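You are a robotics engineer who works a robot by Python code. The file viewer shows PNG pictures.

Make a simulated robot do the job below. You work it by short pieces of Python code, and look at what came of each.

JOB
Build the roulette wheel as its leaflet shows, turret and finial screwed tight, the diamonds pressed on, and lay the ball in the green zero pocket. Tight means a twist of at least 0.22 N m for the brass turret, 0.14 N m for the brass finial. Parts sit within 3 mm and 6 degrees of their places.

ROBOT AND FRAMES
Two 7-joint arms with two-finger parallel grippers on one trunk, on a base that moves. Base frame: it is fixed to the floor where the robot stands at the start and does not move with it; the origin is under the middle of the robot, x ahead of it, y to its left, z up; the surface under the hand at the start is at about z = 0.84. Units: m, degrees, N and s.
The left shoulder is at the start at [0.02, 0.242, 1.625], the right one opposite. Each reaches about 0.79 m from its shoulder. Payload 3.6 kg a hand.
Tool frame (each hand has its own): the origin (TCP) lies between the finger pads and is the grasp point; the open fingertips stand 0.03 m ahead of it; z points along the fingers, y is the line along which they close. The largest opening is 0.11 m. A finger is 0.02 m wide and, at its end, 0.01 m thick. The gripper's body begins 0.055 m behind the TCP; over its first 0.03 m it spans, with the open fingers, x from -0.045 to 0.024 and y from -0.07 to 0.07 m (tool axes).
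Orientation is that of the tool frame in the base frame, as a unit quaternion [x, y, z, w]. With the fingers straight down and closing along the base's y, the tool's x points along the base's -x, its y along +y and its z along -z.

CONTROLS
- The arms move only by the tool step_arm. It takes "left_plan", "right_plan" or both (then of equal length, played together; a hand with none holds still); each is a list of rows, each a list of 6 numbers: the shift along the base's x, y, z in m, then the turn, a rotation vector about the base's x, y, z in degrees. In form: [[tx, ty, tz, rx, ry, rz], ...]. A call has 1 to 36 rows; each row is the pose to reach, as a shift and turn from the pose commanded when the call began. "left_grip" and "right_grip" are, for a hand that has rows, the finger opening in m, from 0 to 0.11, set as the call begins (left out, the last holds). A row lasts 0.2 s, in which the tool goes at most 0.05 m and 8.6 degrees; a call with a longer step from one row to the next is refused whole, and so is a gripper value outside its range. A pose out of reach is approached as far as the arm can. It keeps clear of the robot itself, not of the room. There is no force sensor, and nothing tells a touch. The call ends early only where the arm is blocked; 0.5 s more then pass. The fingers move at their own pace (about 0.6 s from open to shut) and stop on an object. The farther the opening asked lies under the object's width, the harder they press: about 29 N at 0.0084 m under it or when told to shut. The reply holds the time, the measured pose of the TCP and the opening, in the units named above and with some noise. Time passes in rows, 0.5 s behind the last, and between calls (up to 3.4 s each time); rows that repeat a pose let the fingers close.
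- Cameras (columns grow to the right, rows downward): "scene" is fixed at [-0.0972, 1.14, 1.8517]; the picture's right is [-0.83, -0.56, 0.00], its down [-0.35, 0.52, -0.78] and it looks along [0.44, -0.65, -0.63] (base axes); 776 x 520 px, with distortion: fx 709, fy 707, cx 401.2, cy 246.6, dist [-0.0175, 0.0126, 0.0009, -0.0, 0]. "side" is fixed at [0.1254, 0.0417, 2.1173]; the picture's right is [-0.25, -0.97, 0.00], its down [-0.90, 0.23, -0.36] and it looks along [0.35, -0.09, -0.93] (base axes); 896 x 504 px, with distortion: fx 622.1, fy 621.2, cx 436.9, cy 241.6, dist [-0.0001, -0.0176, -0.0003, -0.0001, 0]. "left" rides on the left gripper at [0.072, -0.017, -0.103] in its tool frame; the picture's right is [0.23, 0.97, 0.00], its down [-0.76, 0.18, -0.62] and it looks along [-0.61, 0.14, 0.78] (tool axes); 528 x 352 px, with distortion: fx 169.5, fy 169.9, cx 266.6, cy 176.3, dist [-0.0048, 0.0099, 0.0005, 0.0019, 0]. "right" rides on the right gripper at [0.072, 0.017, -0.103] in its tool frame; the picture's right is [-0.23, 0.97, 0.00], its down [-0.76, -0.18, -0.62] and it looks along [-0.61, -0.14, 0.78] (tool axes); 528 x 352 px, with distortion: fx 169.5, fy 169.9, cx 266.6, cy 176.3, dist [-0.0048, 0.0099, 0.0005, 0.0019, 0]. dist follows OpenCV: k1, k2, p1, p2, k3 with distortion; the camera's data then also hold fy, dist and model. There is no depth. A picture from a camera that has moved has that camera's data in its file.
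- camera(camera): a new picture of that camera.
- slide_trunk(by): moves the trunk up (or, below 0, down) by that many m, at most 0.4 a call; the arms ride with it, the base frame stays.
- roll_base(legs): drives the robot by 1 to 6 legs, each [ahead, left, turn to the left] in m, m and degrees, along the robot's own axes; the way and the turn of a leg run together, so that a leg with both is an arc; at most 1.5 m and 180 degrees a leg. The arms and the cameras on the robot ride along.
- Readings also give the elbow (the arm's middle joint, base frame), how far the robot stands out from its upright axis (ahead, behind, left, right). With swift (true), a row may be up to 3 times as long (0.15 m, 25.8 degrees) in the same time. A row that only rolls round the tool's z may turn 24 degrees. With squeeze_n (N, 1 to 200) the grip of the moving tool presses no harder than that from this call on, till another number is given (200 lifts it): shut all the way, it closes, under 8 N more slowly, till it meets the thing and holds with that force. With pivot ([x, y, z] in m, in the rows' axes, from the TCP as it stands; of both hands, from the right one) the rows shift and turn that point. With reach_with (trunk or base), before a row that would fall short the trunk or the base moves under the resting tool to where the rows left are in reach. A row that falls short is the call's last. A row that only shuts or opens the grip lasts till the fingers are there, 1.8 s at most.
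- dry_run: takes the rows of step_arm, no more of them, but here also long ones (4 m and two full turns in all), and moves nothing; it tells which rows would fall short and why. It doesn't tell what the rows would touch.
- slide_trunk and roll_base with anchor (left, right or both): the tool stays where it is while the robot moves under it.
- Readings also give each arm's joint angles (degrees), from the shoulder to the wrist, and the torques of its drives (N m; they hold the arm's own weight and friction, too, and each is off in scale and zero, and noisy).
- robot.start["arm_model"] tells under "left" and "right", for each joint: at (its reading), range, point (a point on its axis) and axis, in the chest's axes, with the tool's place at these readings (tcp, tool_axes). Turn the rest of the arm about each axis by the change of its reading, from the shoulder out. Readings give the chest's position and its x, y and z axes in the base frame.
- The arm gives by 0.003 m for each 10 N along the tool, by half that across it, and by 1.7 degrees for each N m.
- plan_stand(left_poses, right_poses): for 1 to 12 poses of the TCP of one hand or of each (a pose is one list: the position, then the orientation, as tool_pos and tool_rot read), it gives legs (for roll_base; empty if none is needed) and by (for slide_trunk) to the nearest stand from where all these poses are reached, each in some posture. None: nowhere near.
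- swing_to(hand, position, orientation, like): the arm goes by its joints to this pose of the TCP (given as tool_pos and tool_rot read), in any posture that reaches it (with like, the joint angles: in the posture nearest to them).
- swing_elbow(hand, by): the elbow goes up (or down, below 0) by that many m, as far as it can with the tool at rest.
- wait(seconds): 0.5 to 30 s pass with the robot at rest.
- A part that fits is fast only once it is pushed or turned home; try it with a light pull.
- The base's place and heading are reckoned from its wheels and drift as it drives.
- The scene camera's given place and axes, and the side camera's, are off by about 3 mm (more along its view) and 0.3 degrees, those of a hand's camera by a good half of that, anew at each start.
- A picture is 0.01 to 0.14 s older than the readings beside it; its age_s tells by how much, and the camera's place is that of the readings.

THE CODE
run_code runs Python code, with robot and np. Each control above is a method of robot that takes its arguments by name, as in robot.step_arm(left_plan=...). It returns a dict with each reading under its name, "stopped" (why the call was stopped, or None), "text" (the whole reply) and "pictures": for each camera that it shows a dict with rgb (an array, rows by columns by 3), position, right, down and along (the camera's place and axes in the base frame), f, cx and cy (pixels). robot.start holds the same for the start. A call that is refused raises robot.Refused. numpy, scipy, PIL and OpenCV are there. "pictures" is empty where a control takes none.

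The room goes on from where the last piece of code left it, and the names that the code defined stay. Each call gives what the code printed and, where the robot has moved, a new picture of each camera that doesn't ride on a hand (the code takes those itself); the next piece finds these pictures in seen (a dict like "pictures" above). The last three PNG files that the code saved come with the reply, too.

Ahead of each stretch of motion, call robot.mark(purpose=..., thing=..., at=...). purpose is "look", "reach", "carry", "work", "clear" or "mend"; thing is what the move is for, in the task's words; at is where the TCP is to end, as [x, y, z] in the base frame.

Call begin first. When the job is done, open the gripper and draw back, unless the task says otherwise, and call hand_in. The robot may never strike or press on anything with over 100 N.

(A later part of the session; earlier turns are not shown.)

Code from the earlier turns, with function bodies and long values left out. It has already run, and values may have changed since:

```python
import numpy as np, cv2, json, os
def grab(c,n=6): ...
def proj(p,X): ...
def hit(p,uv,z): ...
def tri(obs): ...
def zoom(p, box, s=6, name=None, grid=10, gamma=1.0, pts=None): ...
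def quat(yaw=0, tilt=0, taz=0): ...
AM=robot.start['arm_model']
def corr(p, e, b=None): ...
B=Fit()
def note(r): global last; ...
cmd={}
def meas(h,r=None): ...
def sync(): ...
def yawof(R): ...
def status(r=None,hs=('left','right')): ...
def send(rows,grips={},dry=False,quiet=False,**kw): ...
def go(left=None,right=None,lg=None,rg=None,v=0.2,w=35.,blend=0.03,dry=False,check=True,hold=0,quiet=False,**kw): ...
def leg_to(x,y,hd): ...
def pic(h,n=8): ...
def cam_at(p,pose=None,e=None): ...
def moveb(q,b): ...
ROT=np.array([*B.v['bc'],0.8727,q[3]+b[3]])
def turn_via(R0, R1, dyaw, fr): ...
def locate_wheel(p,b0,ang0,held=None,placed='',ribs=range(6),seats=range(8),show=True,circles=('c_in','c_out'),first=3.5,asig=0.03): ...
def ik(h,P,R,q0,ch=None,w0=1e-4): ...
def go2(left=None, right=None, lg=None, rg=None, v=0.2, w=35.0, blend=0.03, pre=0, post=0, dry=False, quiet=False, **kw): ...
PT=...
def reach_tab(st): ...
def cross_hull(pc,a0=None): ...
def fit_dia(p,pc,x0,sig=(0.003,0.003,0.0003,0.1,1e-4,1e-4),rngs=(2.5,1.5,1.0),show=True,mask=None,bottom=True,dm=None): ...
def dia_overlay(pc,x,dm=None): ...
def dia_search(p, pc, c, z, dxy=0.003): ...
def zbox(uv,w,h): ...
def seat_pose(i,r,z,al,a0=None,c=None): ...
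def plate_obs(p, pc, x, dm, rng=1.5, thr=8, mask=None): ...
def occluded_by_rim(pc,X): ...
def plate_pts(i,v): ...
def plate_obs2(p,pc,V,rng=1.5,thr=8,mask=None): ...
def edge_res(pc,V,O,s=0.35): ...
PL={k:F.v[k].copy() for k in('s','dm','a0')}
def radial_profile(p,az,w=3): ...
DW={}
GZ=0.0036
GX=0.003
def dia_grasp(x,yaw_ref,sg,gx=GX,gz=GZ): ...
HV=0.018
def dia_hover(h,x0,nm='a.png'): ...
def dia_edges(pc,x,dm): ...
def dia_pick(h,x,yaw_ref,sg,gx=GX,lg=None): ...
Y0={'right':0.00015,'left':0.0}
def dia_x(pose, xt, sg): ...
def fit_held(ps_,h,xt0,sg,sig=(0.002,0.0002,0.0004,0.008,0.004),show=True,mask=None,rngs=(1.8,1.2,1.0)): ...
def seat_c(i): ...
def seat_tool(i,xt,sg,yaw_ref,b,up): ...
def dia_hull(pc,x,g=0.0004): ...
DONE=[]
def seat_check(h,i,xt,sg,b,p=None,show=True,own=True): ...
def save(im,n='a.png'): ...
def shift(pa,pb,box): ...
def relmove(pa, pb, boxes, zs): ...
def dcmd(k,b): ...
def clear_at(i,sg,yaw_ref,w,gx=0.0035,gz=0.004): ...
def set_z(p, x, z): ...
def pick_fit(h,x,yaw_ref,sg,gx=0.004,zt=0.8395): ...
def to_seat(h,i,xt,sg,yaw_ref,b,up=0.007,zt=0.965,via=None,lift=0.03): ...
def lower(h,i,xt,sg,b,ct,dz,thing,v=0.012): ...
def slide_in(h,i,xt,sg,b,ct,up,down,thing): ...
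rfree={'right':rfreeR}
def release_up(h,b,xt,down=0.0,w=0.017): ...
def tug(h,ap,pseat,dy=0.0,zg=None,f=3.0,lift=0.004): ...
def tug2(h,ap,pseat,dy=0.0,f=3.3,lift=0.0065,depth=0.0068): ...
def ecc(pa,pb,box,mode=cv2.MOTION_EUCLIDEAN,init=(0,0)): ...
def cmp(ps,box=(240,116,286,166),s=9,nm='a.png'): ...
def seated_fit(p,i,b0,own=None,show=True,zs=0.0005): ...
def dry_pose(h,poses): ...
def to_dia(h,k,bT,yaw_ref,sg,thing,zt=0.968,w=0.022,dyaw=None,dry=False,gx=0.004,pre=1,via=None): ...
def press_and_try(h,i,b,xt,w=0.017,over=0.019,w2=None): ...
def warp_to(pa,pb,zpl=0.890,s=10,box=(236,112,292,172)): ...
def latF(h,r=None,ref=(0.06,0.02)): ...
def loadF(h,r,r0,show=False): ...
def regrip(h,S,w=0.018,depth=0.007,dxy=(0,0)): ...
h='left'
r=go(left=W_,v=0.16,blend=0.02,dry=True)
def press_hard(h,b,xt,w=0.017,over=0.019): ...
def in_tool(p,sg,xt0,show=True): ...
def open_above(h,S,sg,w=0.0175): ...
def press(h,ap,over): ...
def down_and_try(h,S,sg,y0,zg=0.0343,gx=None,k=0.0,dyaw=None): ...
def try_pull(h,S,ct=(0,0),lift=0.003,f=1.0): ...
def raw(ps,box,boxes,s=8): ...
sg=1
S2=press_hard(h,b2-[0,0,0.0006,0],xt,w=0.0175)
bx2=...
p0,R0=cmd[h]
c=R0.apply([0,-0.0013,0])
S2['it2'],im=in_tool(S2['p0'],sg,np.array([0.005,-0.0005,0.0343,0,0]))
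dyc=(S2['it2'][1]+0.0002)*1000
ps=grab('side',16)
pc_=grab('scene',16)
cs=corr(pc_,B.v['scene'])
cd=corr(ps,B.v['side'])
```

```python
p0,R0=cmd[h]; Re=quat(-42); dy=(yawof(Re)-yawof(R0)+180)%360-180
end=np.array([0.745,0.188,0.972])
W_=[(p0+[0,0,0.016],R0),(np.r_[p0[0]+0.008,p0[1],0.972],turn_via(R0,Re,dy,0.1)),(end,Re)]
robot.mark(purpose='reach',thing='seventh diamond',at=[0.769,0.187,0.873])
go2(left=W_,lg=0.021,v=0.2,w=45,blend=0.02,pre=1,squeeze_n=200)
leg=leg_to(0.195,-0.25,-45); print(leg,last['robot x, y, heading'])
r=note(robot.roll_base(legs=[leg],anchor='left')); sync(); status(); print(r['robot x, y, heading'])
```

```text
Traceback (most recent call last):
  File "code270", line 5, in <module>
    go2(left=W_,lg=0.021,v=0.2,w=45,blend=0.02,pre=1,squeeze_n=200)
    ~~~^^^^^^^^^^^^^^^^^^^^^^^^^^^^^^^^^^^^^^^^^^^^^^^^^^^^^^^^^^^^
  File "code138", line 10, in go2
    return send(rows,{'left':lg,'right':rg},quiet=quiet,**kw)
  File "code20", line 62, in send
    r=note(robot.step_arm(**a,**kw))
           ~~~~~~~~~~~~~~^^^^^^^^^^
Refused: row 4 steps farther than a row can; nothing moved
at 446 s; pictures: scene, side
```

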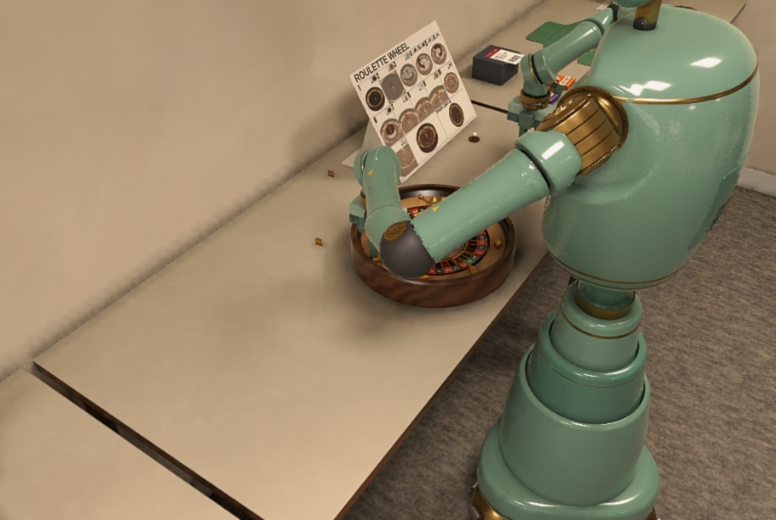

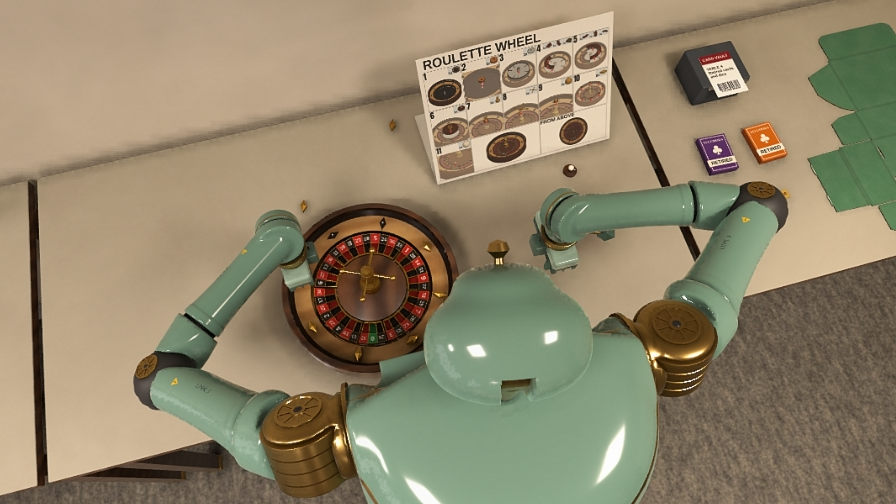

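```python
go2(left=W_,lg=0.021,v=0.2,w=35,blend=0.02,pre=1,squeeze_n=200)
leg=leg_to(0.195,-0.25,-45); print(leg,last['robot x, y, heading'])
r=note(robot.roll_base(legs=[leg],anchor='left')); sync(); status(); print(r['robot x, y, heading'])
```

```text
left pos [0.7456 0.1878 0.9696] yaw -41.8 err mm [ 0.6 -0.2 -2.4] deg [ 0.11 -0.04  0.16] w 0.0215 
   q [67.2, 25.6, -63.4, 59.2, 97.1, -108.6, 21.1] elbow [0.4801, 0.3012, 1.176] 
   tq [14.87, 1.01, 5.12, 2.1, -0.09, 0.12, 0.1]
t 448.7 stopped None ["left joints allow a turn about the tool's z of: [190.0, -150.0]"] chest [0.1924, -0.0536, 1.2964]
[0.10442544076089141, -0.17094964121302542, -44.9] [0.1649, -0.0571, -0.1]
left pos [0.7484 0.1876 0.9686] yaw -42.2 err mm [0. 0. 0.] deg [0. 0. 0.] w 0.0215 
   q [40.3, 115.2, -99.3, 88.0, 138.8, -42.1, -34.8] elbow [0.5613, 0.1534, 1.3787] 
   tq [-1.9, 12.55, 3.5, -3.26, -0.08, 0.1, 0.17]
right pos [ 0.2605 -0.611   0.9777] yaw 44.8 err mm [0. 0. 0.] deg [0. 0. 0.] w 0.021 
   q [70.6, 57.1, -93.0, 132.9, 95.5, -98.9, 18.2] elbow [0.0049, -0.7413, 1.2173] 
   tq [10.06, 0.66, 4.37, 1.99, 0.06, 0.02, -0.03]
t 455.4 stopped None [] chest [0.2136, -0.2589, 1.2963]
[0.2018, -0.2449, -45.2]
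at 455 s; pictures: scene, side
```

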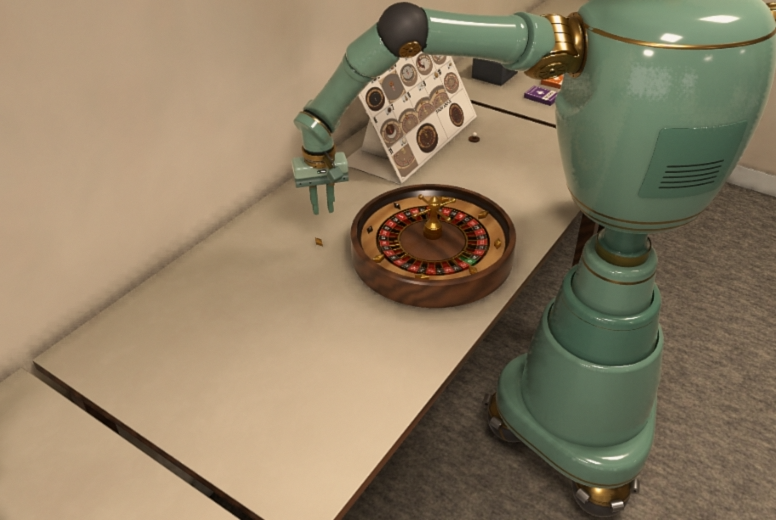

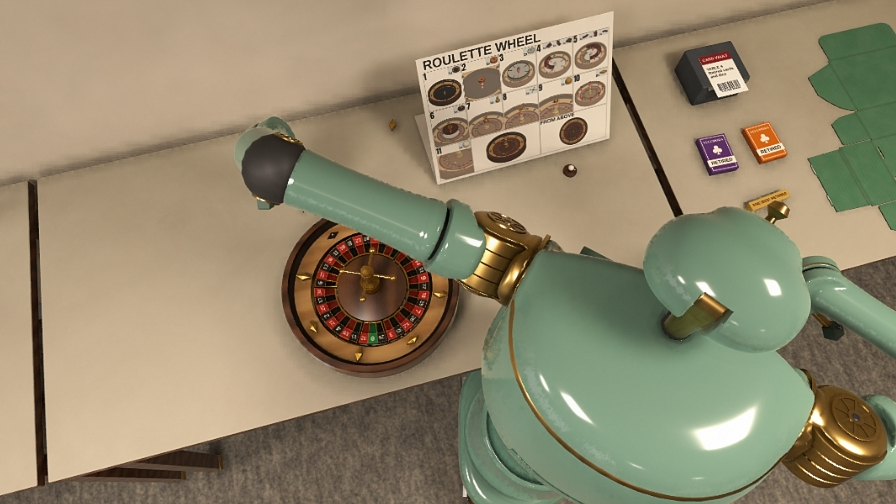

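```python
p=pic(h,10); save(zoom(p,(0,0,528,352),2,grid=None,gamma=0.8),'a.png')
x2=DW['d2'].copy(); pc=cam_at(p)
print(proj(pc,x2[None,:3]+[0,0,0.006]),proj(pc,DW['d1'][None,:3]+[0,0,0.006]))
print(np.array(AM['left']['range']).T)
g2,R2=dia_grasp(x2,-42,-1,0.0); t0,Rt0=seat_tool(0,np.array([0,0,0.034,0,0]),-1,-49,np.zeros(4),0)
R1=quat(-38,12,-38); g1=DW['d1'][:3]-R1.apply([0.004,0,0.0345]); Rs1=quat(-93.8,12,-93.8); t1=seat_c(1)[0]-Rs1.apply([0.004,0,0.0345])
up=np.array([0,0,1.])
seq=[(g2+0.02*up,R2),(g2,R2),(np.r_[0.74,0.16,0.97],R2),(np.r_[t0[:2],0.967],Rt0),(t0-0.012*up,Rt0),(np.r_[t0[:2],0.967],Rt0),(np.r_[0.78,0.0,0.967],R1),(g1+0.03*up,R1),(g1,R1),(g1+0.03*up,R1),(np.r_[0.76,0.08,0.97],Rs1),(np.r_[t1[:2],0.967],Rs1),(t1,Rs1),(np.r_[t1[:2],0.92],quat(-93.8)),(np.r_[t1[:2],0.967],quat(-93.8)),(np.r_[0.68,-0.1,0.97],quat(-50)),(np.r_[0.703,-0.42,0.93],quat(-20)),(np.r_[0.703,-0.42,0.885],quat(-20)),(np.r_[0.703,-0.42,0.93],quat(-20)),(np.r_[0.5,-0.1,0.97],quat(-15)),(np.r_[0.446,0.097,0.97],quat(-11)),(np.r_[0.446,0.097,0.91],quat(-11))]
print(dry_pose(h,seq[:15])); print(dry_pose(h,seq[14:]))
q=np.array(last['left_joint angles'])
for P,R in seq:
    q,e,pts=ik(h,P,R,q); print(P.round(3),q.round(0),round(e,3),pts[3].round(2))
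```

```text
[[272.03696673 126.06242852]] [[212.44746346 230.6466973 ]]
[[ -66.  -23. -147.    2. -164. -164. -172.]
 [ 170.  147.  147.  144.  164.  164.  172.]]
every row is in reach
left hand would fall short: row 6, 7, 8 (row 6: joint 4 at its end (1 is at the shoulder); short by 0.123 m and 1.0 degrees; another posture of the arm reaches the last pose; with reach_with the robot looks for a place from which the rows are in reach)
[0.769 0.187 0.893] [  43.  101. -108.   73.  147.  -38.  -43.] 0.0 [0.6  0.14 1.31]
[0.769 0.187 0.873] [  43.   97. -111.   70.  152.  -36.  -47.] 0.0 [0.61 0.13 1.3 ]
[0.74 0.16 0.97] [ 30. 116. -92.  94. 138. -37. -32.] 0.0 [0.57 0.14 1.39]
[0.663 0.026 0.967] [ 36. 118. -89. 126.  89. -40.  21.] 0.0 [0.56 0.15 1.4 ]
[0.663 0.026 0.914] [ 36. 109. -95. 120.  78. -35.  28.] 0.0 [0.59 0.14 1.36]
[0.663 0.026 0.967] [ 36. 118. -89. 126.  89. -40.  21.] 0.0 [0.56 0.15 1.4 ]
[0.78  0.    0.967] [ 42. 110. -84. 108. 100. -38.  17.] 0.0 [0.58 0.14 1.36]
[ 0.922 -0.052  0.904] [ 49.  79. -78.  65. 114. -54.   2.] 0.0 [0.66 0.06 1.24]
[ 0.922 -0.052  0.874] [ 47.  75. -78.  59. 116. -51.  -2.] 0.0 [0.66 0.05 1.22]
[ 0.922 -0.052  0.904] [ 49.  79. -78.  65. 114. -54.   2.] 0.0 [0.66 0.06 1.24]
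[0.76 0.08 0.97] [  67.  114. -105.   95.  130.  -56.  -68.] 0.0 [0.54 0.17 1.34]
[0.662 0.138 0.967] [  70.  130. -115.  105.  127.  -51.  -79.] 0.0 [0.46 0.2  1.36]
[0.662 0.138 0.926] [  75.  126. -124.  101.  125.  -45.  -81.] 0.0 [0.48 0.2  1.33]
[0.662 0.138 0.92 ] [  69.  122. -121.  108.   99.  -43.  -55.] 0.0 [0.5  0.19 1.34]
[0.662 0.138 0.967] [  66.  129. -112.  112.  104.  -50.  -56.] 0.0 [0.47 0.19 1.37]
[ 0.68 -0.1   0.97] [  71.  101. -100.  129.   92.  -73.   48.] 0.0 [0.6  0.14 1.3 ]
[ 0.703 -0.42   0.93 ] [  79.   40. -100.   88.  103.  -83.   99.] 0.0 [ 0.7  -0.15  1.22]
[ 0.703 -0.42   0.885] [  74.   38. -101.   82.   98.  -77.   96.] 0.0 [ 0.69 -0.16  1.2 ]
[ 0.703 -0.42   0.93 ] [  79.   40. -101.   88.  103.  -83.   99.] 0.0 [ 0.7  -0.15  1.23]
[ 0.5  -0.1   0.97] [ 101.  105. -147.  144.   78.  -76.   97.] 3.246 [0.57 0.15 1.26]
[0.446 0.097 0.97 ] [  57.  147. -140.  143.   43.  -30.   57.] 0.0 [0.38 0.18 1.43]
[0.446 0.097 0.91 ] [  46.  115. -147.  135.  -15.  -34.  133.] 0.0 [0.54 0.17 1.36]
at 455 s; pictures: scene, side, a.png
```

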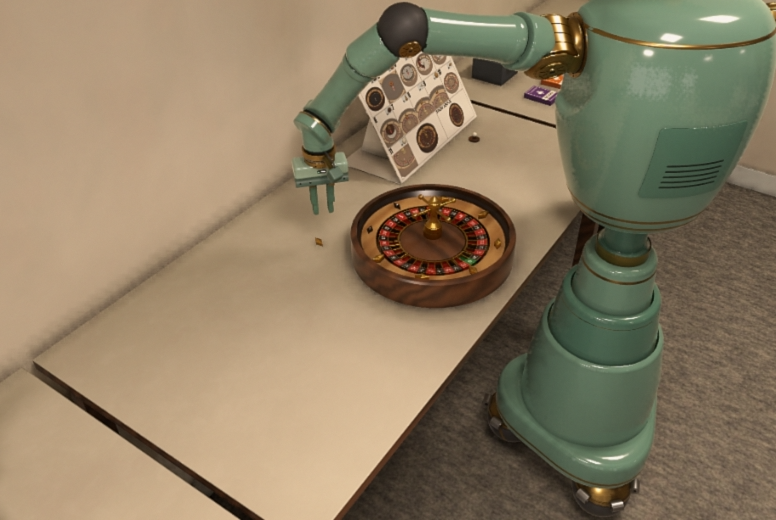

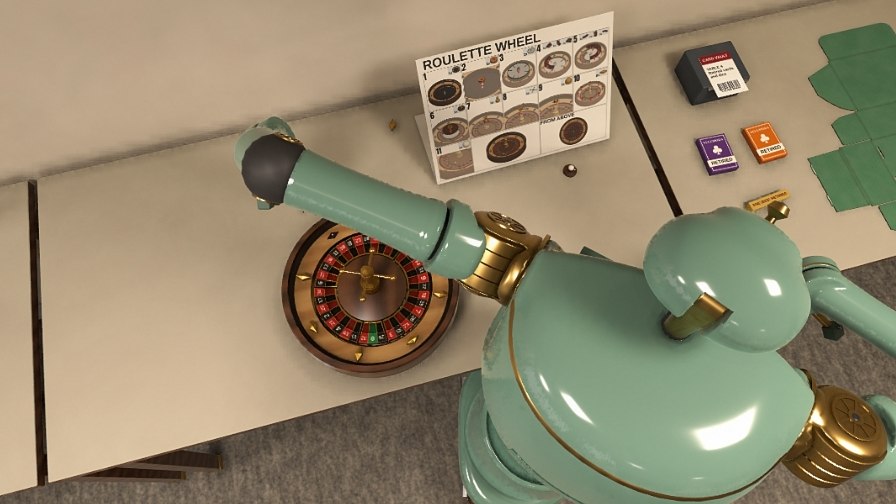

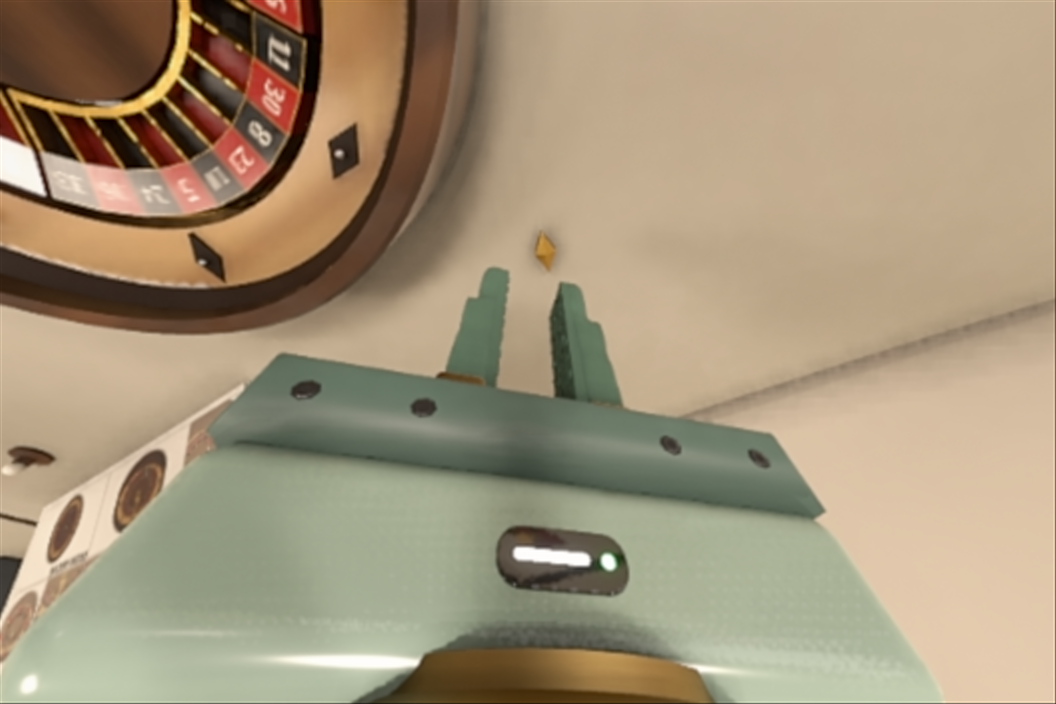

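```python
b0=np.array([0.004,-0.002,0,0])
for k in range(2):
    b0,rq=locate_wheel(p,b0,ROT[3],held=cross_hull(moveb(cam_at(p),b0)),placed='',asig=0.02,show=True,seats=[0,1],ribs=[])
bD=b0.copy(); sg=-1
x=dcmd('d2',bD); xs=dia_search(p,cam_at(p),x[:2],x[2],0.006); xf,O=fit_dia(p,cam_at(p),np.r_[xs[:3],x[3],0,0],sig=(0.003,0.003,0.0005,0.05,1e-4,1e-4),rngs=(2,1.3,1.0)); print((xf-x)[:3]*1000)
x[:2]=xf[:2]; g,Rg=dia_grasp(x,-42,sg,0.0); hv=g+[0,0,HV]; p0,R0=cmd[h]
robot.mark(purpose='reach',thing='seventh diamond',at=g.round(4).tolist())
go(left=[(np.r_[hv[:2],0.94],Rg),(hv+[0,0,0.012],Rg),(hv,Rg)],v=0.12,blend=0.015)
x[2]=0.8395; pD,xL2,im=dia_hover(h,x); save(im,'a.png'); print((xL2-x)[:3]*1000)
```

```text
b mm [-0.11 -1.08 -0.01  3.34] sd [0.25 0.47 0.87 1.65] tilt [0.04 0.02] rotor -176.95+-1.15 rc [0. 0. 0.] rms 0.44 [33, 14, 24] rib 0
b mm [-0.14 -1.11 -0.    3.84] sd [0.25 0.47 0.87 1.64] tilt [ 0.03 -0.  ] rotor -176.95+-1.15 rc [0. 0. 0.] rms 0.40 [33, 14, 24] rib 0
dia [0.7688 0.1879 0.8397] ang 164.6 tilt [0. 0.] sd [0.32 0.12 0.49] [0.9 0.  0. ] rms 0.75 40
[-1.15248364  0.45766329 -0.00443851]
left pos [0.7674 0.1882 0.8927] yaw -42.1 err mm [-1.4  0.3  1.4] deg [-0.17  0.19  0.12] w 0.0215 
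   q [45.0, 100.7, -109.9, 73.3, 147.4, -38.3, -43.3] elbow [0.6036, 0.1363, 1.3122] 
   tq [0.3, 11.85, 2.16, -3.76, -0.01, 0.11, 0.12]
t 457.1 stopped None ["left joints allow a turn about the tool's z of: [140.0, -220.0]"] chest [0.214, -0.2589, 1.2963]
dia [0.7678 0.1885 0.8386] ang 165.2 tilt [-0. -0.] sd [0.31 0.15 0.61] [0.5 0.  0. ] rms 0.83 68
[-1.03508825  0.53657901 -0.87605984]
at 457 s; pictures: scene, side, a.png
```

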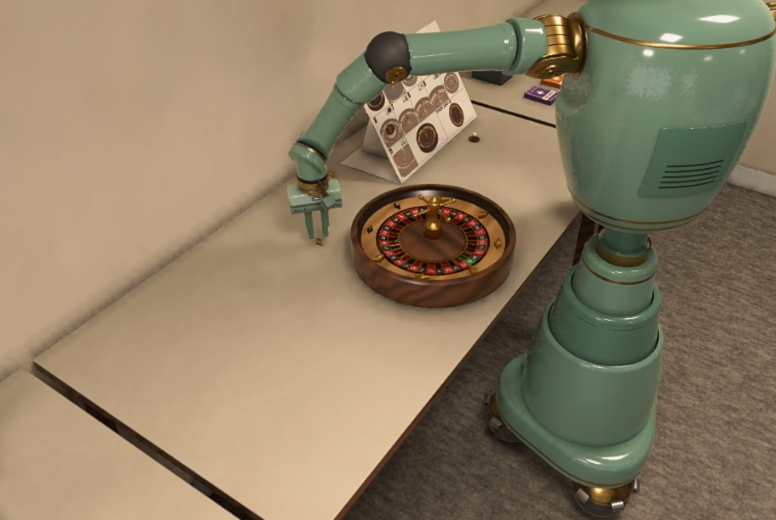

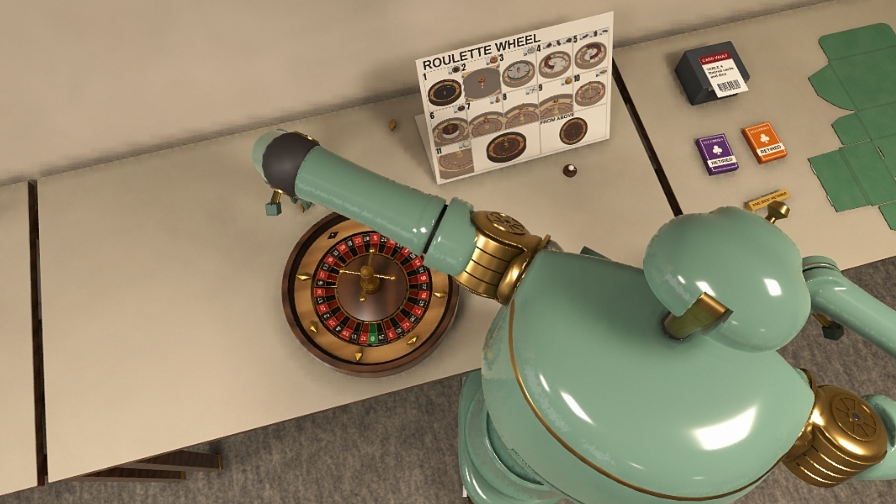

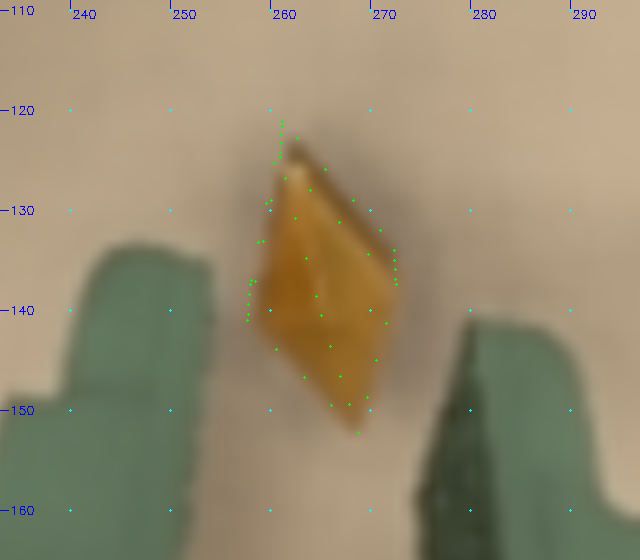

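```python
import inspect
status()
```

```text
left pos [0.7674 0.1882 0.8927] yaw -42.1 err mm [-1.4  0.3  1.4] deg [-0.17  0.19  0.12] w 0.0215 
   q [45.0, 100.7, -109.9, 73.3, 147.4, -38.3, -43.3] elbow [0.6036, 0.1363, 1.3122] 
   tq [0.3, 11.85, 2.16, -3.76, -0.01, 0.11, 0.12]
right pos [ 0.2609 -0.6111  0.9777] yaw 44.8 err mm [ 0.4 -0.1  0. ] deg [0. 0. 0.] w 0.021 
   q [70.6, 57.1, -93.0, 132.9, 95.5, -98.9, 18.2] elbow [0.0049, -0.7413, 1.2173] 
   tq [9.89, 0.49, 4.44, 2.13, 0.06, -0.01, -0.01]
t 457.1 stopped None ["left joints allow a turn about the tool's z of: [140.0, -220.0]"] chest [0.214, -0.2589, 1.2963]
at 457 s; pictures: none, as the robot has not moved
```

```python
print(Y0,GZ,GX,HV)
xL3=set_z(pD,xL2,0.8385); print(xL3, dia_grasp(xL3,-42,sg,0.0))
print(np.degrees(seat_c(0)[1]),np.degrees(seat_c(1)[1]), seat_tool(0,np.array([0,Y0[h],0.0345,0,0]),sg,-49,bD,0.007)[0], yawof(seat_tool(0,np.array([0,Y0[h],0.0345,0,0]),sg,-49,bD,0.007)[1]))
p=pic(h,8); uv=proj(cam_at(p),xL3[None,:3]+[0,0,0.005])[0]
save(zoom(p,zbox(uv,32,28),10,grid=10,gamma=0.8,pts=dia_overlay(cam_at(p),xL3)[::2]),'a.png')
```

```text
{'right': 0.00015, 'left': 0.0} 0.0036 0.003 0.018
[ 7.67846507e-01  1.88436376e-01  8.38500000e-01  2.88374926e+00
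 -1.46286826e-06 -2.83572871e-06] (array([0.76784651, 0.18843638, 0.8721    ]), Rotation.from_matrix(array([[-0.75157117,  0.65965201,  0.        ],
                            [ 0.65965201,  0.75157117,  0.        ],
                            [ 0.        ,  0.        , -1.        ]])))
-22.333203285985384 112.66679671401462 [0.6625391  0.02649708 0.93320054] -49.05348263009142
at 457 s; pictures: a.png
```

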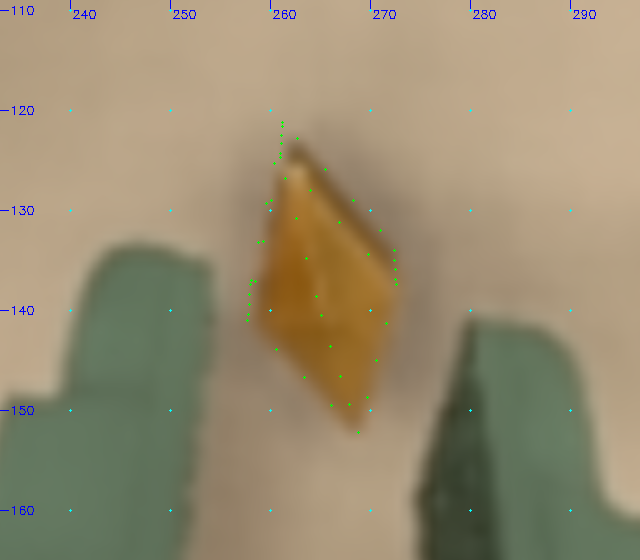

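```python
xL4=xL3.copy(); xL4[:3]+=quat(-41.3).apply([0,0.0003,0])
pP,xt,im=pick_fit(h,xL4,-42,sg,gx=0.0,zt=0.8393); save(im,'a.png'); status()
```

```text
left pos [0.7679 0.1878 0.8707] yaw -41.1 err mm [-0.1 -0.9 -1.4] deg [-0.03  0.25  0.2 ] w 0.0128 
   q [45.6, 97.1, -113.8, 70.1, 152.1, -36.0, -46.5] elbow [0.6117, 0.1295, 1.2947] 
   tq [-0.09, 11.92, 2.19, -3.81, -0.02, 0.05, 0.11]
t 459.7 stopped None ["left joints allow a turn about the tool's z of: [150.0, -220.0]"] chest [0.214, -0.2589, 1.2963]
dia [0.7678 0.1875 0.8381] ang 165.9 tilt [-1.3 -0.2] sd [0.44 0.19 0.66] [0.6 0.5 0.6] rms 0.92 39
in tool [-0.56 -0.99 33.96] turn vs flush 0.6 by table z 31.20
held [-0.07 -0.3  31.75] [ 0.08 -0.12] sd [0.25 0.16 0.39] rms 0.98 [41]
left pos [0.7679 0.1878 0.8707] yaw -41.1 err mm [-0.1 -0.9 -1.4] deg [-0.03  0.25  0.2 ] w 0.0128 
   q [45.6, 97.1, -113.8, 70.1, 152.1, -36.0, -46.5] elbow [0.6117, 0.1295, 1.2947] 
   tq [-0.09, 11.92, 2.19, -3.81, -0.02, 0.05, 0.11]
right pos [ 0.261  -0.611   0.9776] yaw 44.8 err mm [ 0.5  0.  -0.1] deg [0. 0. 0.] w 0.021 
   q [70.6, 57.1, -93.0, 132.9, 95.5, -98.9, 18.2] elbow [0.0049, -0.7413, 1.2173] 
   tq [10.11, 1.09, 4.53, 2.21, 0.07, 0.02, 0.0]
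t 459.7 stopped None ["left joints allow a turn about the tool's z of: [150.0, -220.0]"] chest [0.214, -0.2589, 1.2963]
at 460 s; pictures: scene, side, a.png
```

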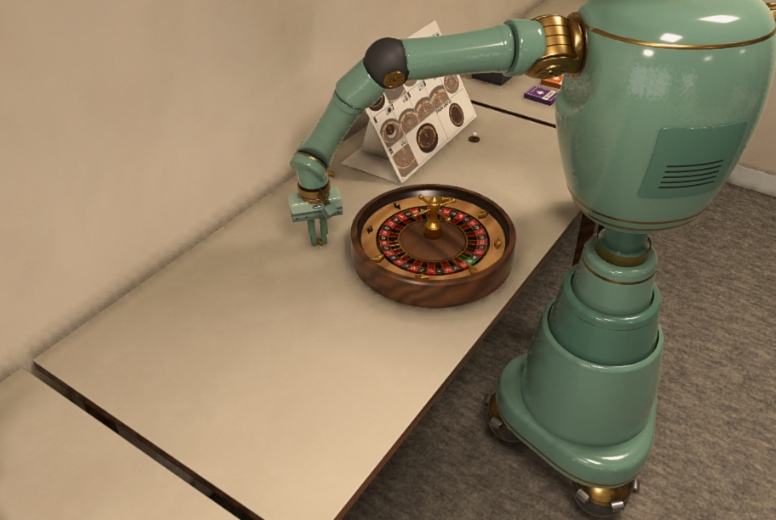

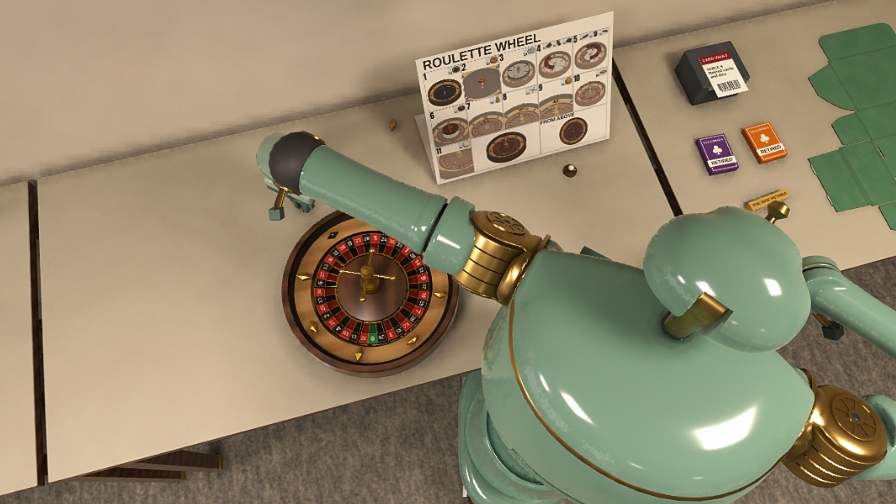

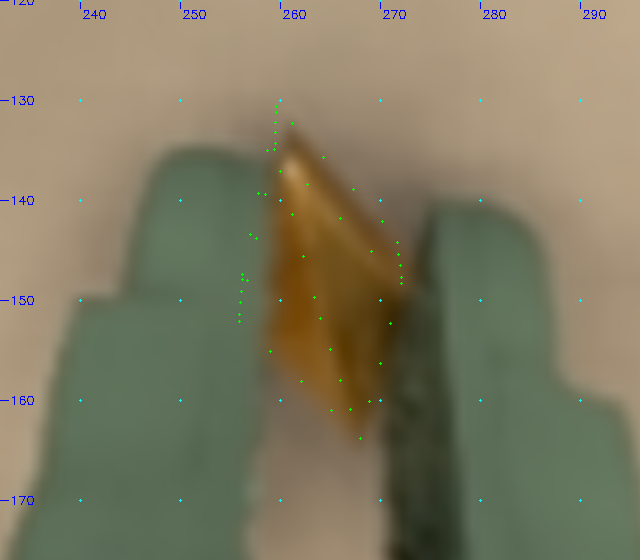

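```python
print({k:np.round(v,4) for k,v in B.v.items()}); print(PL)
bS=bD.copy()
W_,tg,Rt=to_seat(h,0,xt,sg,-49,bS,up=0.007)
for P,R in W_: print(P.round(4),round(yawof(R),1), np.linalg.norm(P[:2]-B.v['bc'][:2]).round(3))
print(go(**{h:W_},v=0.2,w=40,blend=0.015,dry=True))
```

```text
{'scene': array([-0.0021, -0.0008,  0.0026, -0.0006,  0.0056,  0.0038]), 'side': array([-0.0012, -0.001 ,  0.0041, -0.    , -0.002 ,  0.0017]), 'left': array([ 0.002 ,  0.0011, -0.0041, -0.0012, -0.0013,  0.0016]), 'right': array([ 0.    , -0.0009,  0.0023, -0.0023,  0.0001,  0.0001]), 'ball': array([ 0.7031, -0.4197,  0.8571]), 'cb1': array([ 0.6684, -0.2363,  0.8458]), 'cb2': array([ 0.6694, -0.3069,  0.8474]), 'cb3': array([ 0.5994, -0.3087,  0.8459]), 'cb4': array([ 0.5967, -0.2376,  0.8467]), 'd1': array([ 0.9241, -0.0534,  0.8433]), 'd2': array([0.7693, 0.1877, 0.8432]), 'd3': array([0.5562, 0.5136, 0.8432]), 'd4': array([0.4852, 0.4365, 0.8438]), 'd5': array([ 0.4469, -0.2718,  0.8421]), 'd6': array([ 0.4953, -0.3638,  0.8413]), 'd7': array([ 0.5109, -0.4827,  0.8431]), 'bc': array([0.5313, 0.0798]), 'seat': array([ 0.1419,  0.8907, -0.3896]), 'c_in': array([0.1253, 0.8874]), 'c_out': array([0.1579, 0.8917]), 'c_bot': array([0.1799, 0.8463]), 'c_top': array([0.1787, 0.9119]), 'pad': array([0.0094, 0.0554, 0.0299]), 'rh': array([0.0158, 0.0079, 0.0721]), 'bT': array([ 0.0019, -0.0003, -0.    ,  0.0022]), 'bM': array([ 0.0016, -0.0006, -0.    , -0.002 ]), 'eb': array([-0.1322,  0.0139, -0.0781, -0.0872]), 'n0': array([ 0.0004, -0.0001, -0.0002,  0.0003,  0.0003,  0.0005]), 'n1': array([-0.0001,  0.0001,  0.0003, -0.0008,  0.0003, -0.0003]), 'n2': array([ 0.0001, -0.0002, -0.0001,  0.0004,  0.    , -0.0002]), 'n3': array([ 0.0006,  0.0001, -0.0005,  0.0004,  0.0012,  0.0006]), 'n4': array([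 0.0002, -0.0001,  0.0001,  0.    ,  0.0005,  0.0004]), 'n5': array([-0.0003,  0.0001, -0.    , -0.0002, -0.0004, -0.0003]), 'n6': array([-0.0002, -0.0001, -0.0002,  0.0004,  0.0002, -0.0002]), 'n7': array([-0.0002,  0.0001,  0.0004,  0.0001, -0.0015, -0.    ]), 'n8': array([ 0.0001,  0.0005,  0.    , -0.0005,  0.0004,  0.0003]), 'n9': array([-0.    , -0.0005, -0.0001,  0.0007, -0.0003, -0.0003]), 'n10': array([ 0.0004, -0.0001,  0.0004, -0.0002,  0.    , -0.0004]), 'n11': array([ 0.0001,  0.0004, -0.0001, -0.0006,  0.0003,  0.0006]), 'n12': array([-0.0004, -0.0005, -0.0003, -0.0003, -0.0011,  0.    ])}
{'s': array([0.14190582, 0.8916899 , 0.        , 0.88994224, 0.11817187]), 'dm': array([0.0147952 , 0.00742731]), 'a0': array([-0.38978793])}
[0.768  0.1887 0.9021] -41.3 0.261
[0.7445 0.1525 0.965 ] -47.2 0.225
[0.6627 0.0267 0.967 ] -49.1 0.142
[0.6627 0.0267 0.9425] -49.1 0.142
[0.6627 0.0267 0.9305] -49.1 0.142
dry: 9 every row is in reach
{'stopped': None, 'text': 'every row is in reach', 'every row is in reach': '', 'pictures': {}}
at 460 s; pictures: scene, side
```

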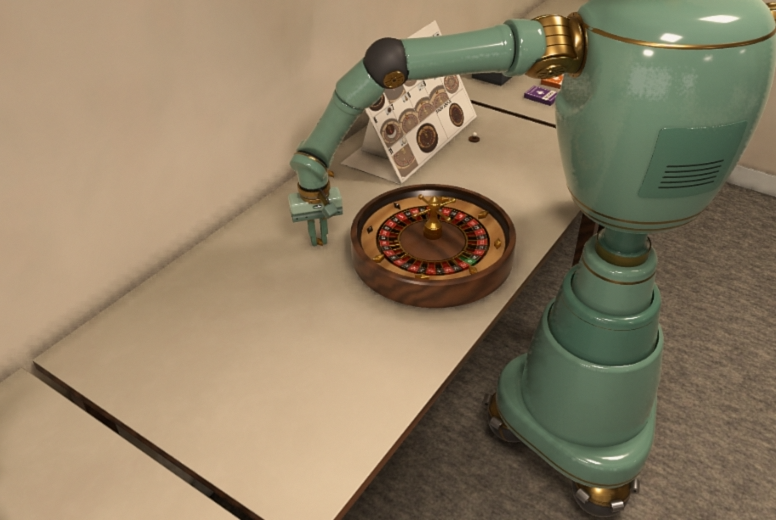

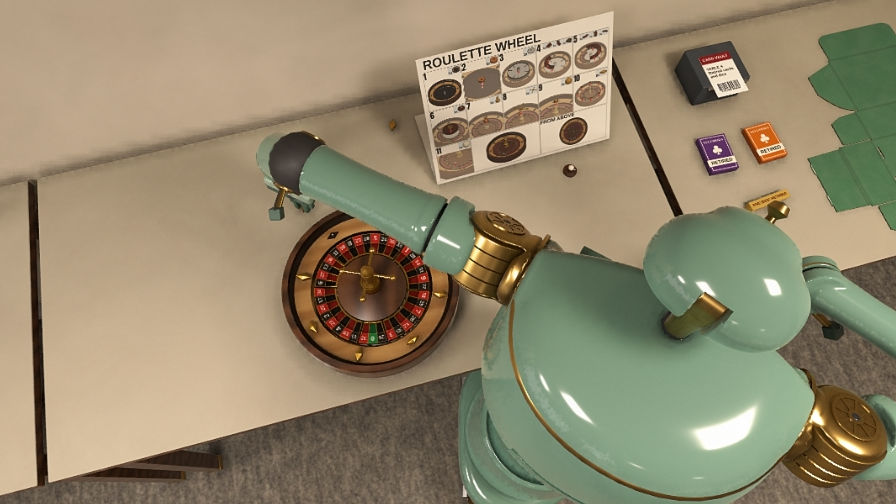

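```python
i=0
xt[1]=-0.0001
W_,tg,Rt=to_seat(h,i,xt,sg,-49,bS,up=0.0085)
robot.mark(purpose='carry',thing='seventh diamond, to its seat',at=(tg-[0,0,0.0085]).round(4).tolist())
go(**{h:W_},v=0.16,w=35,blend=0.015,hold=1)
rfree[h]=last
p,bS,dg,dl,im=seat_check(h,i,xt,sg,bS); save(im,'a.png')
xt2,Os=fit_held([p],h,xt,sg,sig=(0.001,0.0003,0.001,0.008,0.004))
x=dia_x(p['cmd'],xt2,sg); uv=proj(cam_at(p),x[None,:3]+[0,0,0.002])[0]
save(zoom(p,zbox(uv,34,32),10,grid=10,gamma=0.65,pts=dia_overlay(cam_at(p),x)[::2]),'b.png')
```

```text
left pos [0.6618 0.0268 0.9319] yaw -49.3 err mm [-0.8  0.2 -0.1] deg [-0.01  0.26 -0.15] w 0.0129 
   q [18.0, 112.9, -80.5, 122.6, 78.6, -28.3, 27.4] elbow [0.5989, 0.1209, 1.3856] 
   tq [1.22, 11.71, 2.52, -0.06, -0.08, -0.02, 0.15]
t 462.3 stopped None ["left joints allow a turn about the tool's z of: [360.0, -140.0]"] chest [0.214, -0.259, 1.2963]
b [-0.58 -0.9   0.76  1.43] rotor -177.2 tilt [-0.01  0.17] 
  diamond-seat global [-0.66 -0.1   9.26] local [-1.04  0.23] n 15 sd [0.38 0.09] | tool axes: global [ 0.36 -0.57] local [ 0.86 -0.63] yaw -0.1
held [-0.51  0.48 30.36] [-0.53  0.01] sd [0.42 0.18 0.81] rms 1.00 [40]
at 462 s; pictures: scene, side, a.png, b.png
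```

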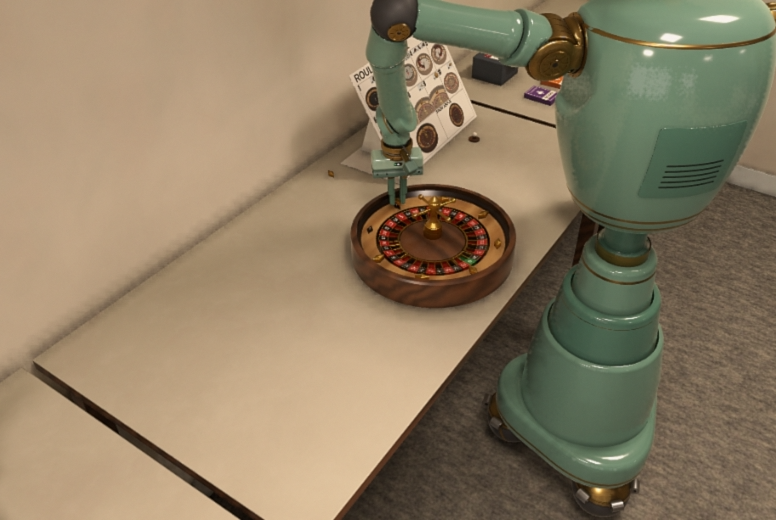

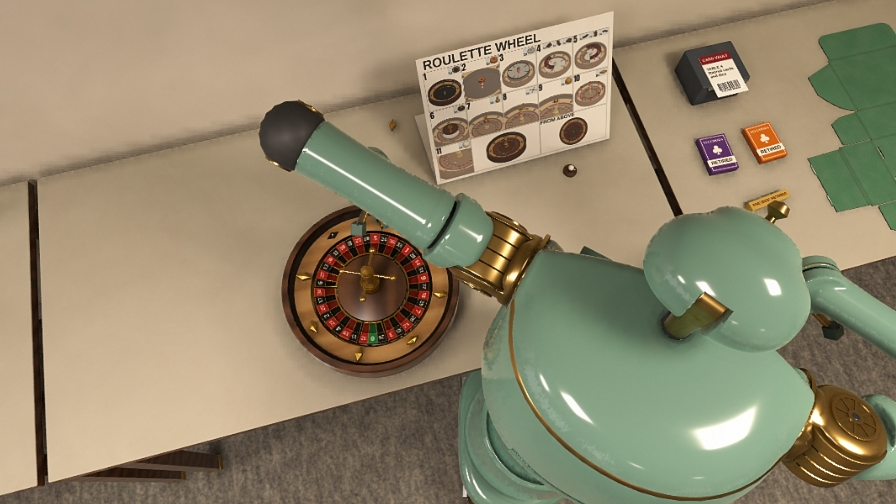

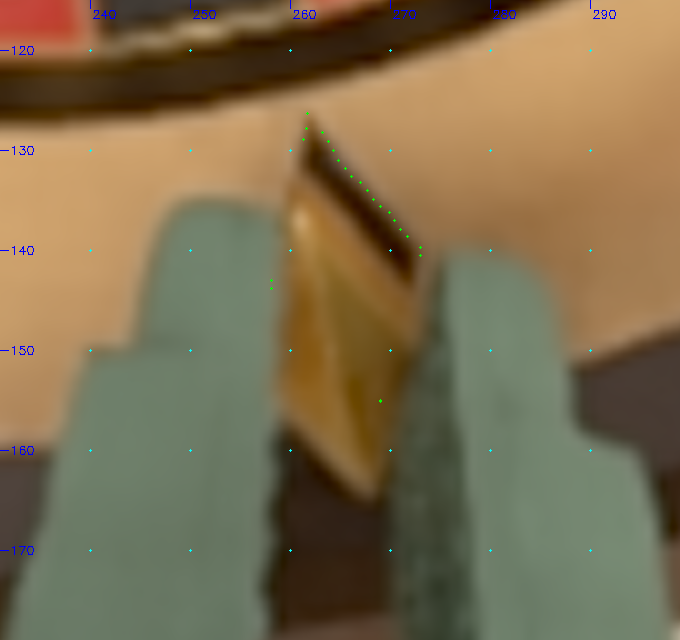

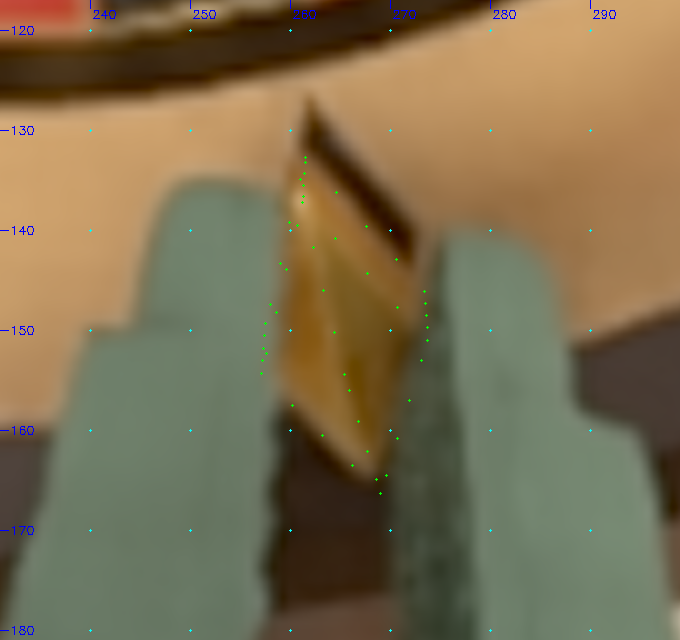

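```python
xt=np.array([-0.0006,0.0001,0.0314,0,0])
p,bS,dg,dl,im=lower(h,i,xt,sg,bS,(0.0,0.25),9.3,'seventh diamond, onto its peg'); save(im,'a.png')
```

```text
left pos [0.6612 0.0269 0.9219] yaw -49.3 err mm [-1.6  0.1 -0.8] deg [-0.01  0.26 -0.15] w 0.0129 
   q [18.0, 111.2, -80.9, 121.4, 77.1, -28.3, 28.6] elbow [0.6014, 0.1221, 1.3812] 
   tq [1.73, 10.16, 3.61, -0.61, -0.17, 0.69, 0.16]
t 464.1 stopped None ["left joints allow a turn about the tool's z of: [360.0, -140.0]"] chest [0.2133, -0.2587, 1.2964]
err change [-0.78905471 -0.0635797  -0.7       ] force [ 2.9 -2.7 -6.1]
b [-0.58 -0.32  1.36 -0.15] rotor -177.2 tilt [0.03 0.13] 
  diamond-seat global [-0.03  0.19  0.91] local [-0.03  0.19] n 0 sd None | tool axes: global [0.17 0.1 ] local [0.17 0.1 ] yaw -0.3
at 464 s; pictures: scene, side, a.png
```

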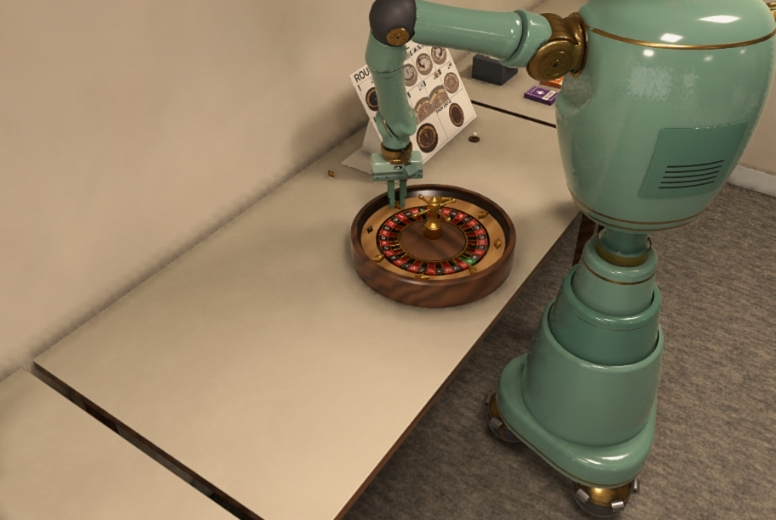

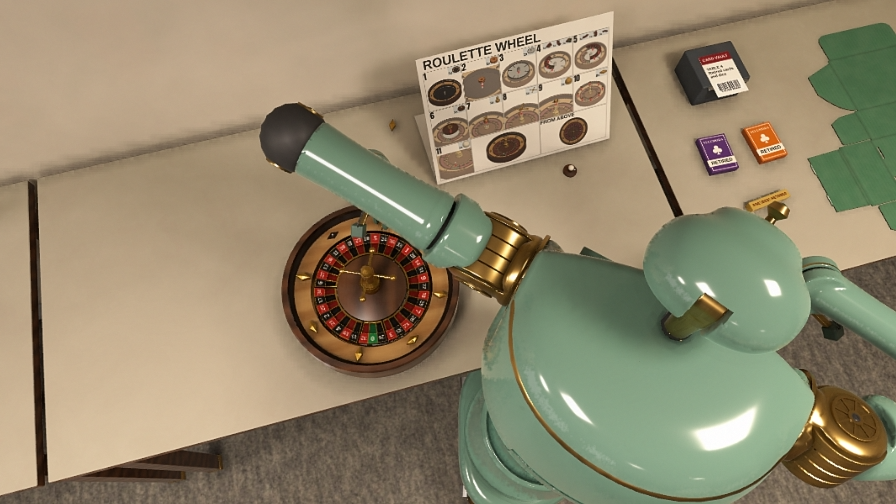

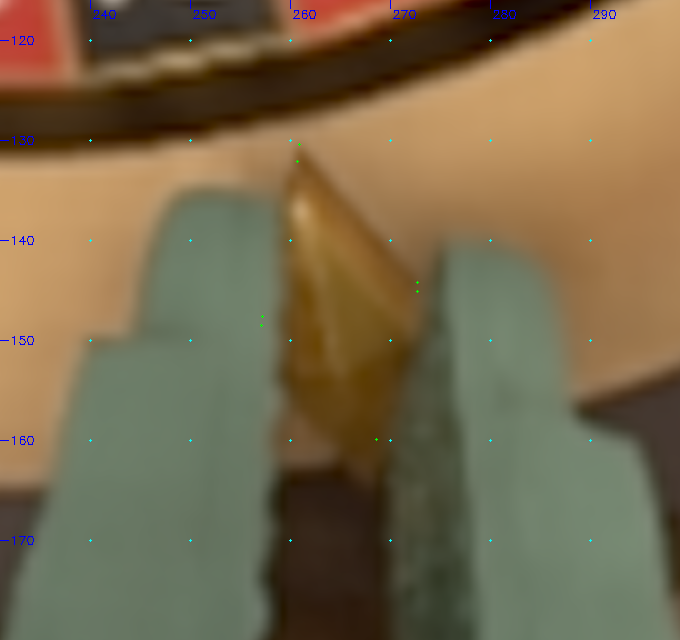

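```python
bS=np.array([-0.00058,-0.0005,0.0008,0.0005])
S=press_hard(h,bS,xt,w=0.0175)
x,im=seated_fit(S['pA'],i,bS); save(im,'a.png')
```

```text
left pos [0.6626 0.0251 0.934 ] yaw -49.4 err mm [-0.6 -1.3 21.3] deg [ 0.25  0.26 -0.26] w 0.0009 
   q [19.1, 112.8, -80.6, 122.5, 79.9, -29.5, 26.7] elbow [0.5957, 0.1211, 1.3842] 
   tq [0.66, 12.54, 2.9, -2.2, -0.51, -0.14, 0.16]
t 469.3 stopped stopped in row 12 (left hand): the arm was blocked; the commanded pose is now the measured one ["left joints allow a turn about the tool's z of: [360.0, -140.0]", 'stopped in row 12 (left hand): the arm was blocked; the commanded pose is now the measured one'] chest [0.2125, -0.2583, 1.2966]
!!! SHORT
re-synced
force [-2.   5.2  6.8]
top at [0.6626 0.0251 0.934 ] blocked True
dia [0.6604 0.0269 0.8929] ang -22.9 tilt [ 0. -0.] sd [0.23 0.15 0.46] [0.4 0.  0. ] rms 1.09 70
  seat 0 t 465.8 radial -2.39 tang 0.13 z 1.22 yaw -0.5 b [ 1.  -0.5  1.  -0.5]
at 469 s; pictures: scene, side, a.png
```

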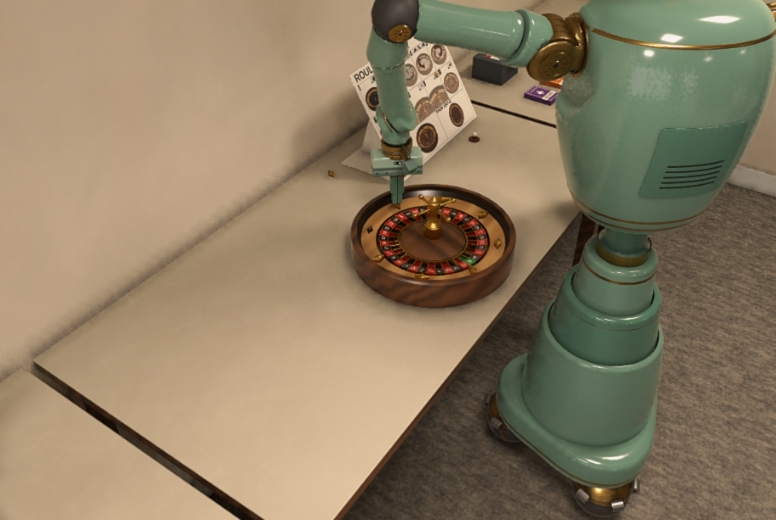

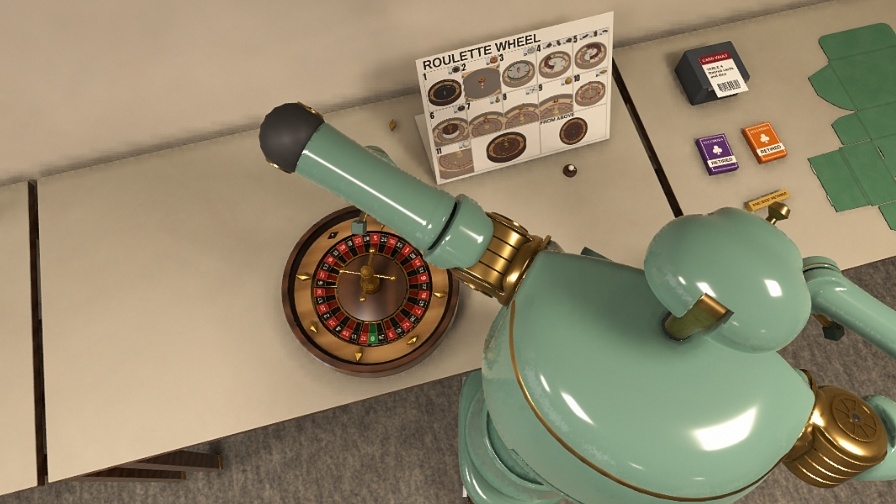

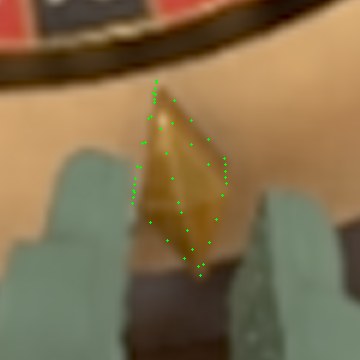

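```python
im=open_above(h,S,sg,0.0175); save(im,'a.png'); print(S['it'], S['xt'][2]+(meas(h)[0][2]-S['mseat'][2]))
```

```text
left pos [0.6618 0.0291 0.9355] yaw -49.4 err mm [ 0.6  2.2 -0.5] deg [ 0.22 -0.35 -0.26] w 0.0178 
   q [19.4, 113.7, -81.5, 123.1, 77.9, -28.5, 27.7] elbow [0.5945, 0.1237, 1.3929] 
   tq [0.47, 12.19, 2.79, -0.21, 0.06, 0.12, 0.09]
t 470.2 stopped None ["left joints allow a turn about the tool's z of: [360.0, -140.0]"] chest [0.2142, -0.2576, 1.2961]
held [ 0.94 -2.96 44.56] [-1.07  0.01] sd [0.29 0.14 0.48] rms 0.80 [58]
[ 0.00094498 -0.00296466  0.04456345 -0.01870232  0.00022029] 0.04499999999999994
at 470 s; pictures: scene, side, a.png
```

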